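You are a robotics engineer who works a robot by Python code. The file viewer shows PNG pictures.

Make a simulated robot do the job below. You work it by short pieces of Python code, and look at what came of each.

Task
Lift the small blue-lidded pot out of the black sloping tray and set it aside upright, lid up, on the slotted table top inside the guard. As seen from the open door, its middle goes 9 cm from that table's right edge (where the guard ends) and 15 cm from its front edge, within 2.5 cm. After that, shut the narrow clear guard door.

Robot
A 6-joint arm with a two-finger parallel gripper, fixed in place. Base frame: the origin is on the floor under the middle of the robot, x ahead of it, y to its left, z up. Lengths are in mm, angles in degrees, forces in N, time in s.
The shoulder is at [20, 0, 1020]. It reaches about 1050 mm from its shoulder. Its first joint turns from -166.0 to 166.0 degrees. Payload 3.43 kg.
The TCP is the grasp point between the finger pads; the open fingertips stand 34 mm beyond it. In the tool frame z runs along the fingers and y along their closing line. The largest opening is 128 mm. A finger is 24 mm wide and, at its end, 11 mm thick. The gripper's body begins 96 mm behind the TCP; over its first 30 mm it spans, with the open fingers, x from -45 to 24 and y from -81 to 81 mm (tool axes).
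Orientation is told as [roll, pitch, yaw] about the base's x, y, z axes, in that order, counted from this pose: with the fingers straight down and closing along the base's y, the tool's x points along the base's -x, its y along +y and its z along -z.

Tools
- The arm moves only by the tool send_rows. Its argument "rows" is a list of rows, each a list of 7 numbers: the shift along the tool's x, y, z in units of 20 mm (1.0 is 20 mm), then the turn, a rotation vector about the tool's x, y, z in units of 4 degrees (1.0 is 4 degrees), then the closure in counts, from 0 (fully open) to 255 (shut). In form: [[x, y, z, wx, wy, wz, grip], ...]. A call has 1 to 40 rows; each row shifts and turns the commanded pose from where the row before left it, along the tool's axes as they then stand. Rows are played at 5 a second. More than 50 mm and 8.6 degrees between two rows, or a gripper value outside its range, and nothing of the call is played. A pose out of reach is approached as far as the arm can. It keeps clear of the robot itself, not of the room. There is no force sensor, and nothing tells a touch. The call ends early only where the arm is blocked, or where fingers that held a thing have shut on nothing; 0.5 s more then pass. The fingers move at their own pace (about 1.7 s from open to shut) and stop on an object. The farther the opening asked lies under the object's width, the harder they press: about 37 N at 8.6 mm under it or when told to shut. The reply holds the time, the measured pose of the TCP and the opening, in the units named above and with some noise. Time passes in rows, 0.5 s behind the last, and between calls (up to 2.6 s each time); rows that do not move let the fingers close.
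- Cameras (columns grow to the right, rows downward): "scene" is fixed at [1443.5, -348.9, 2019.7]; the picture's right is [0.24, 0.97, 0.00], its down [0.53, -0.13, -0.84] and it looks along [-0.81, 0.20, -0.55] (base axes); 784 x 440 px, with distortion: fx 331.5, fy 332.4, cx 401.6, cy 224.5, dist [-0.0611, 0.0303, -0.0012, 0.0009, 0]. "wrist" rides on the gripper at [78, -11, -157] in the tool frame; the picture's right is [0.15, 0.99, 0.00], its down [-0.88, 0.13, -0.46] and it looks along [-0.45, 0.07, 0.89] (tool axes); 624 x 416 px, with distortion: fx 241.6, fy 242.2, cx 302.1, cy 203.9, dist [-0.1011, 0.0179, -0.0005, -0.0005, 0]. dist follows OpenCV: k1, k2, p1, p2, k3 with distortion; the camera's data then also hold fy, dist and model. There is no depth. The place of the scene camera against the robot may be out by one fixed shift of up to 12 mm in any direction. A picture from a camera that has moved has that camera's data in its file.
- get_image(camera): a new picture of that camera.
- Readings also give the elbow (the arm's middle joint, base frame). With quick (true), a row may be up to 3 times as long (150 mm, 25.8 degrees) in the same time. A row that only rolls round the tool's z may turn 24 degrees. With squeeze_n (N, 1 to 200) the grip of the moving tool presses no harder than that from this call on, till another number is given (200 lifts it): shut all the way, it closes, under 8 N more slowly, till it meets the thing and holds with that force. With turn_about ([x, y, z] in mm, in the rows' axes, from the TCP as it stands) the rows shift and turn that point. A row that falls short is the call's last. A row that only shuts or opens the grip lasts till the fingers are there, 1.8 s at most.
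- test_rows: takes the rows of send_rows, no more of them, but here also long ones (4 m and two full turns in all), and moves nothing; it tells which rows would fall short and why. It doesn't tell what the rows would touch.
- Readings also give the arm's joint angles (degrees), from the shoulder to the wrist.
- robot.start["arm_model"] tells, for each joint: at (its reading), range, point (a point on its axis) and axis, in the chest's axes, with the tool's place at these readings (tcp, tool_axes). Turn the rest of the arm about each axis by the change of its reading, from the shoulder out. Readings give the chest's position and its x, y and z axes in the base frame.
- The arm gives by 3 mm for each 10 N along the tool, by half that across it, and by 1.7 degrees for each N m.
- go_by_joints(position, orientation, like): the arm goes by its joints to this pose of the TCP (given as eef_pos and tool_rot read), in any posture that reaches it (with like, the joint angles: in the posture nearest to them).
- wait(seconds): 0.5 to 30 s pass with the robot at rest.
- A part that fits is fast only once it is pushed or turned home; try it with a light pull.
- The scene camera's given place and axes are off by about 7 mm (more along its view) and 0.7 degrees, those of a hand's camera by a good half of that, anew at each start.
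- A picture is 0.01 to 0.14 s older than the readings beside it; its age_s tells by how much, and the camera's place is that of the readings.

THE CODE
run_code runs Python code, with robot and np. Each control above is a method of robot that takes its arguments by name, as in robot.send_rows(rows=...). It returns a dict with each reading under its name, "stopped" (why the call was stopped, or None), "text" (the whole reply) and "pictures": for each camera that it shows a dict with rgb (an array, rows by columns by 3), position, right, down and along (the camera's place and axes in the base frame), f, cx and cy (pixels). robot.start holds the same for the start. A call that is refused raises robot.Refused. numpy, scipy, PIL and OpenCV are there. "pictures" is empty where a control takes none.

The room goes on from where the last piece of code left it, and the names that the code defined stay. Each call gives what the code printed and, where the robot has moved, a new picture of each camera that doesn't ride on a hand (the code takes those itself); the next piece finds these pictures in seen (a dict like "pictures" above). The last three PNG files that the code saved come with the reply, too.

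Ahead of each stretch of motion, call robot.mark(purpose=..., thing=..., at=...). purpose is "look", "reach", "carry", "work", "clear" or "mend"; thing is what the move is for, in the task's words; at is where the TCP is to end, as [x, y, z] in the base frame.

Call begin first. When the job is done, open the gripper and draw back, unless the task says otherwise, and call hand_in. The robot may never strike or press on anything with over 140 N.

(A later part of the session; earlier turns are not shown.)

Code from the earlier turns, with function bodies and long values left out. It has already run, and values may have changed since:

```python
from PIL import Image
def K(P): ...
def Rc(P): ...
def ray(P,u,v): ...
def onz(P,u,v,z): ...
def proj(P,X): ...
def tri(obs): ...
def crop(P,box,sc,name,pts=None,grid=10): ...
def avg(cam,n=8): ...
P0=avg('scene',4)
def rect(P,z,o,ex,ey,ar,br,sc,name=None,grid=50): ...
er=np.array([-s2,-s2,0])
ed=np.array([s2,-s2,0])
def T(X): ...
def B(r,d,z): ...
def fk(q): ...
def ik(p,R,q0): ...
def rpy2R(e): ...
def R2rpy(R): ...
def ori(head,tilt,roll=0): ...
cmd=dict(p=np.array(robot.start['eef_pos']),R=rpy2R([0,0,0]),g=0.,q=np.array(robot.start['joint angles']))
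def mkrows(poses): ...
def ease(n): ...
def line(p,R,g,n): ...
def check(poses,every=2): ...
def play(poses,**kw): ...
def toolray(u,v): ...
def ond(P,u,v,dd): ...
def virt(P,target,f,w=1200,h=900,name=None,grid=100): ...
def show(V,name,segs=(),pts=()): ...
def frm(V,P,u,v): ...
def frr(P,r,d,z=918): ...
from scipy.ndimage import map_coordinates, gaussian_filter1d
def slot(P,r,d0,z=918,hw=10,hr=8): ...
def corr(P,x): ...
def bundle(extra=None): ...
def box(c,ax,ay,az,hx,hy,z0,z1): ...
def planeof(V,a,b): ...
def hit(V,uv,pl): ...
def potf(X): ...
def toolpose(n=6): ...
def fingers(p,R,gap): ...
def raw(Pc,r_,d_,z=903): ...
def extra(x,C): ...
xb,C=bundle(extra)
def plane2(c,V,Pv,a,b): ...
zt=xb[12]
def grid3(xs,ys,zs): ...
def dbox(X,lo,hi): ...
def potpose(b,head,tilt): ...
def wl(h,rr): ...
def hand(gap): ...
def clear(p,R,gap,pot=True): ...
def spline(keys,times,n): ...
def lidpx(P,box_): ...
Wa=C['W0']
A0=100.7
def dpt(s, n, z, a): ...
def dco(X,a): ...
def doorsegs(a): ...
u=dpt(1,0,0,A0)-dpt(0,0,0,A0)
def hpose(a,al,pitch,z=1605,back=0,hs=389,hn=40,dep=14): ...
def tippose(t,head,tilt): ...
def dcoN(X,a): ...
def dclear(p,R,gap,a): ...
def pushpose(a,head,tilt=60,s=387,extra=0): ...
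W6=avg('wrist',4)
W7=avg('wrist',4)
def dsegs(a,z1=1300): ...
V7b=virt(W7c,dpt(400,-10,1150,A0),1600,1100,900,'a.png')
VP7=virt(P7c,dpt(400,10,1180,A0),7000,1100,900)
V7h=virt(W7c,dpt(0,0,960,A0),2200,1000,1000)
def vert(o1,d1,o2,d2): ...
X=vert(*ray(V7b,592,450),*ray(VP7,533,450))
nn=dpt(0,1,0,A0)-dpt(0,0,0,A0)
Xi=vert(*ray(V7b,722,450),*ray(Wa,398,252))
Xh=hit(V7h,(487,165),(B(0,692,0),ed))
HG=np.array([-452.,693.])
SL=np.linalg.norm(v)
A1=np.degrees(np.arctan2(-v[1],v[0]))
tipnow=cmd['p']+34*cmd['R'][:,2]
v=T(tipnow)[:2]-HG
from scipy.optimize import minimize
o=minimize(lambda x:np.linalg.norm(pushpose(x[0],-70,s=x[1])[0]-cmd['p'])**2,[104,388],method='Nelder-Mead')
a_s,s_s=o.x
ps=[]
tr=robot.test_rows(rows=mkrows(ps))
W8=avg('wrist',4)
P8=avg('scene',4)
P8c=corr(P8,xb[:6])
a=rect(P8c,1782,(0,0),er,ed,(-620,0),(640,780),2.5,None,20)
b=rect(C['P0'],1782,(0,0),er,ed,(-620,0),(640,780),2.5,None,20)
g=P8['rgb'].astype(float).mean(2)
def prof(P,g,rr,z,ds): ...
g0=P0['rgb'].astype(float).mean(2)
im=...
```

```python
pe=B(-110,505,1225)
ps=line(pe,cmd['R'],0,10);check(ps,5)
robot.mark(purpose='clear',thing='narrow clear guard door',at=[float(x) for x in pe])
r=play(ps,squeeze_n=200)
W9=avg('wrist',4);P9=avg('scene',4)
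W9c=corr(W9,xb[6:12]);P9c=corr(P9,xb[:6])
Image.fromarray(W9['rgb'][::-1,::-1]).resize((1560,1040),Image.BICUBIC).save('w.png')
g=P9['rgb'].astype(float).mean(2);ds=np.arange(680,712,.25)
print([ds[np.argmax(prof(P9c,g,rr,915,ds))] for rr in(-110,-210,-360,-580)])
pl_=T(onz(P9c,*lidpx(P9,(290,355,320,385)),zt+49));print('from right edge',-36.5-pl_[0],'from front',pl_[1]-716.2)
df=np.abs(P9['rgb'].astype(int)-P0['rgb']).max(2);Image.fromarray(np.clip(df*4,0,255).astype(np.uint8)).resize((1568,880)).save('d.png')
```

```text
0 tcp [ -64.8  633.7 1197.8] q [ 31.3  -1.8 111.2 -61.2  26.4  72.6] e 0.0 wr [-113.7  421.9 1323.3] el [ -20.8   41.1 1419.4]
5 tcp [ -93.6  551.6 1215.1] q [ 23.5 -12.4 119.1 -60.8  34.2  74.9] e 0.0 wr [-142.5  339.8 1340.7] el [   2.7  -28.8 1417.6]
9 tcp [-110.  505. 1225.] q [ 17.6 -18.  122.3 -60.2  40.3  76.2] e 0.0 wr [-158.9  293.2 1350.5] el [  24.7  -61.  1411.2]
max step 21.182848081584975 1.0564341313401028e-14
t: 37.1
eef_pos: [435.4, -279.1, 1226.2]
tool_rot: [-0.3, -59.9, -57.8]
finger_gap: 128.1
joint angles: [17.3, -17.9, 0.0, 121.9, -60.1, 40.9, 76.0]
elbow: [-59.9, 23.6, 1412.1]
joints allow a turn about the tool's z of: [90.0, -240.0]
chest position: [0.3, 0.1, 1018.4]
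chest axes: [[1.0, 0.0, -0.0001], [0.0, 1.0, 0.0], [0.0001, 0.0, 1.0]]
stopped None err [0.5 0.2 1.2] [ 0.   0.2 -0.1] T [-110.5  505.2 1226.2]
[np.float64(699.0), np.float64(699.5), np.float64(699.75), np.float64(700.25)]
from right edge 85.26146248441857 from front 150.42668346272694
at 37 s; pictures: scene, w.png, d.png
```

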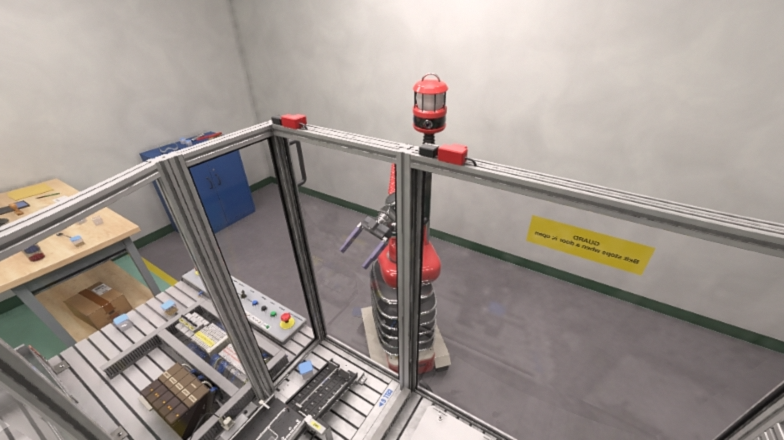

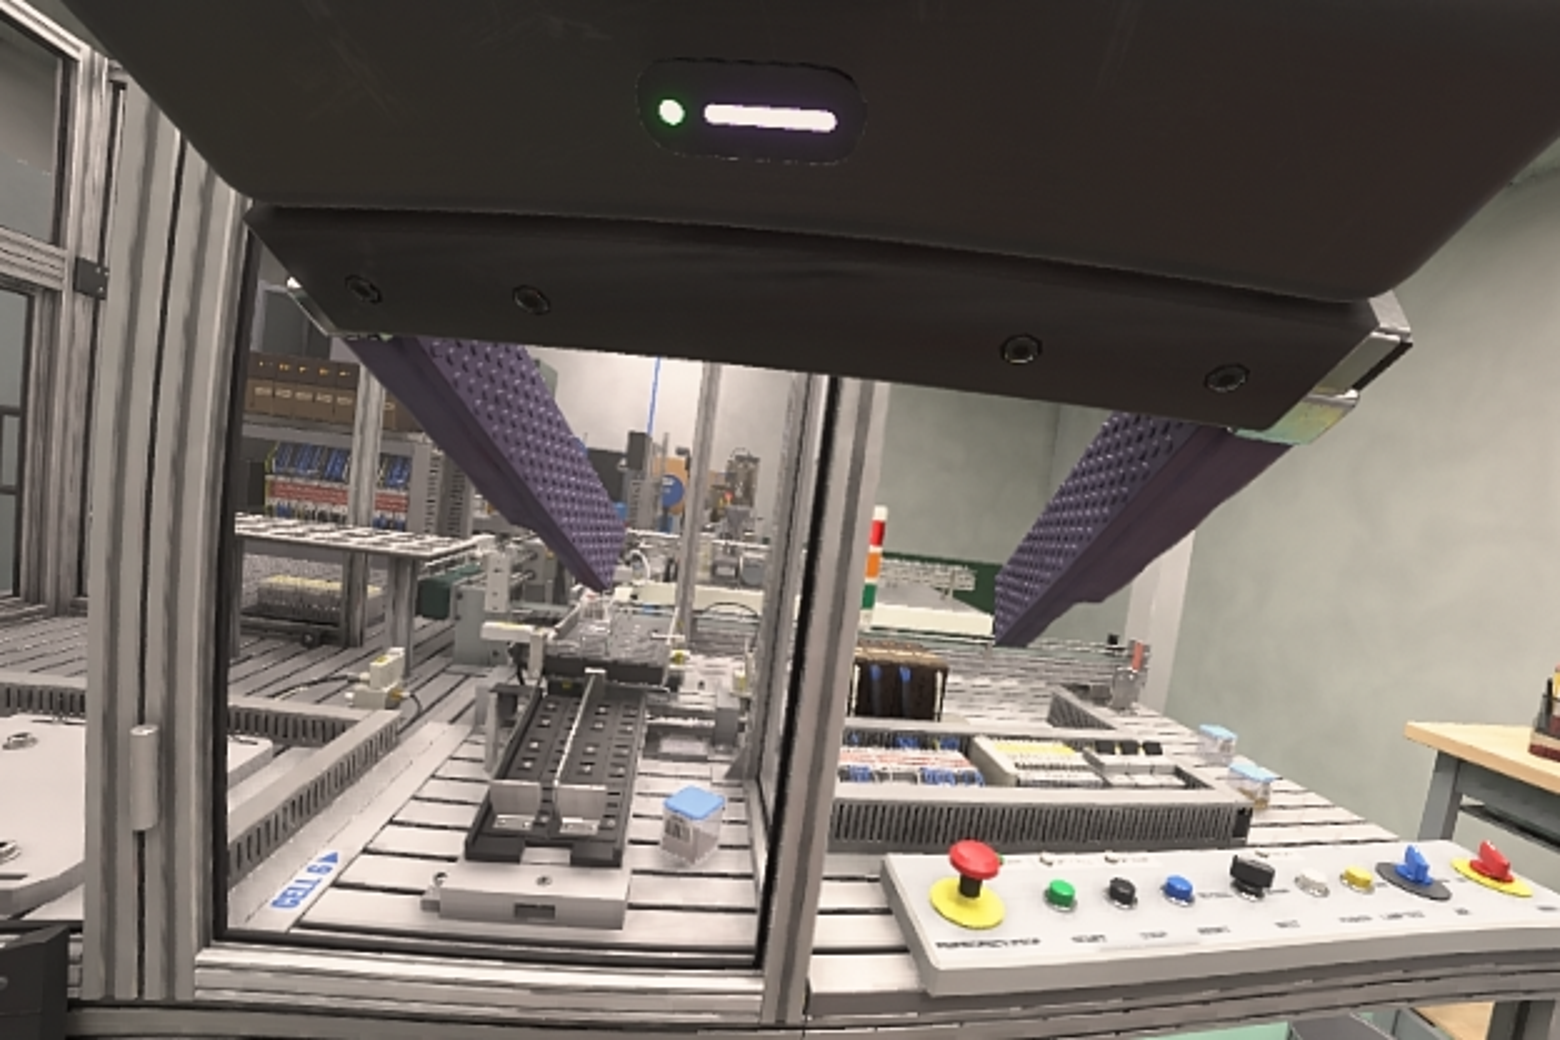

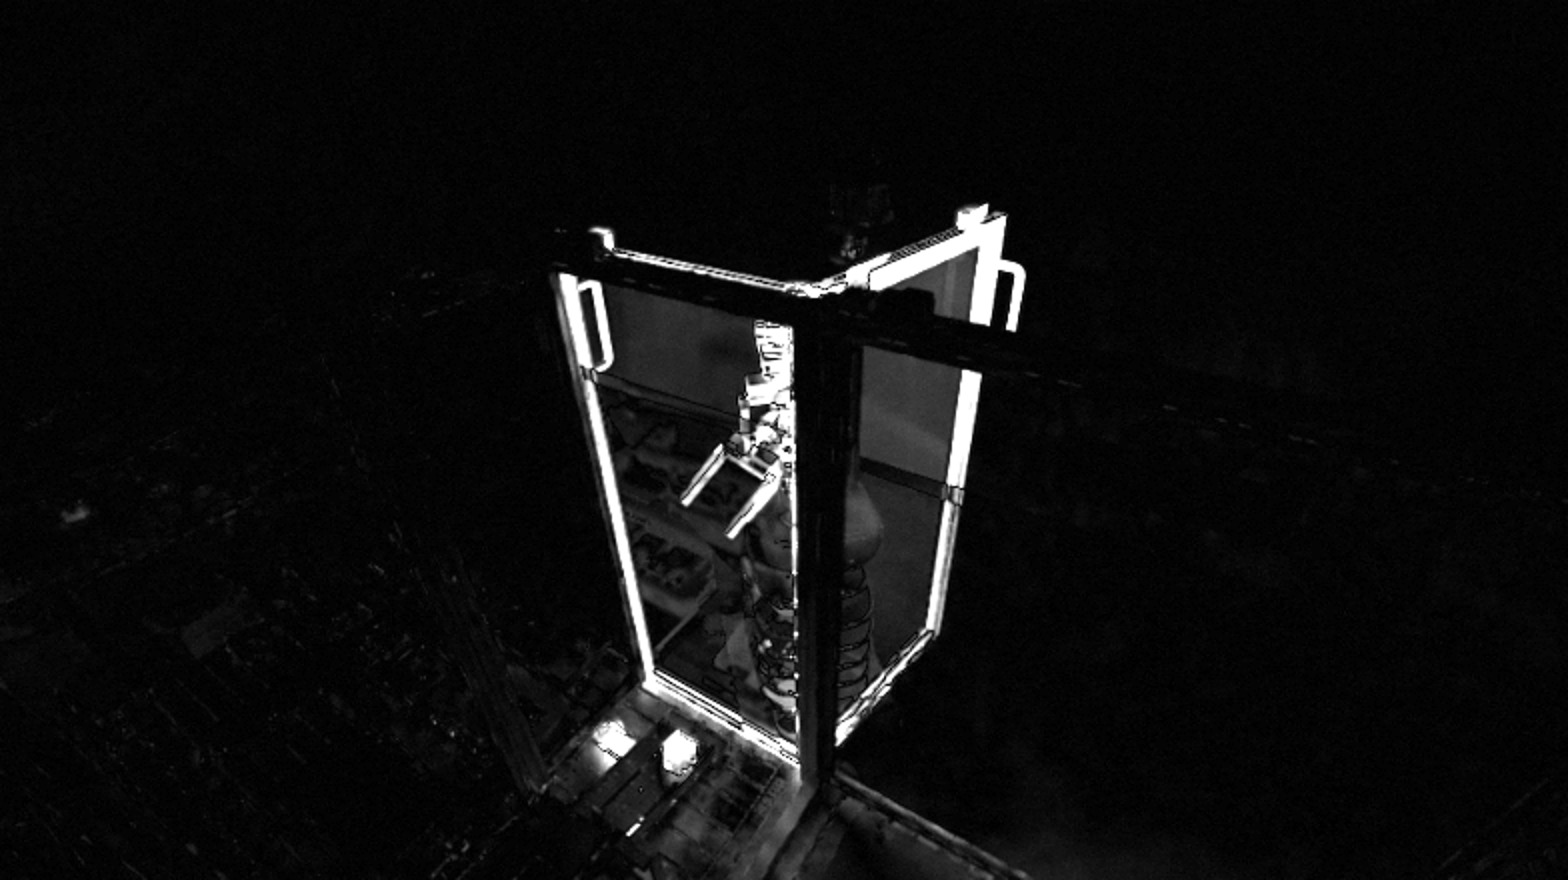

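Request:
hand_in()

```text
Handed in.
```

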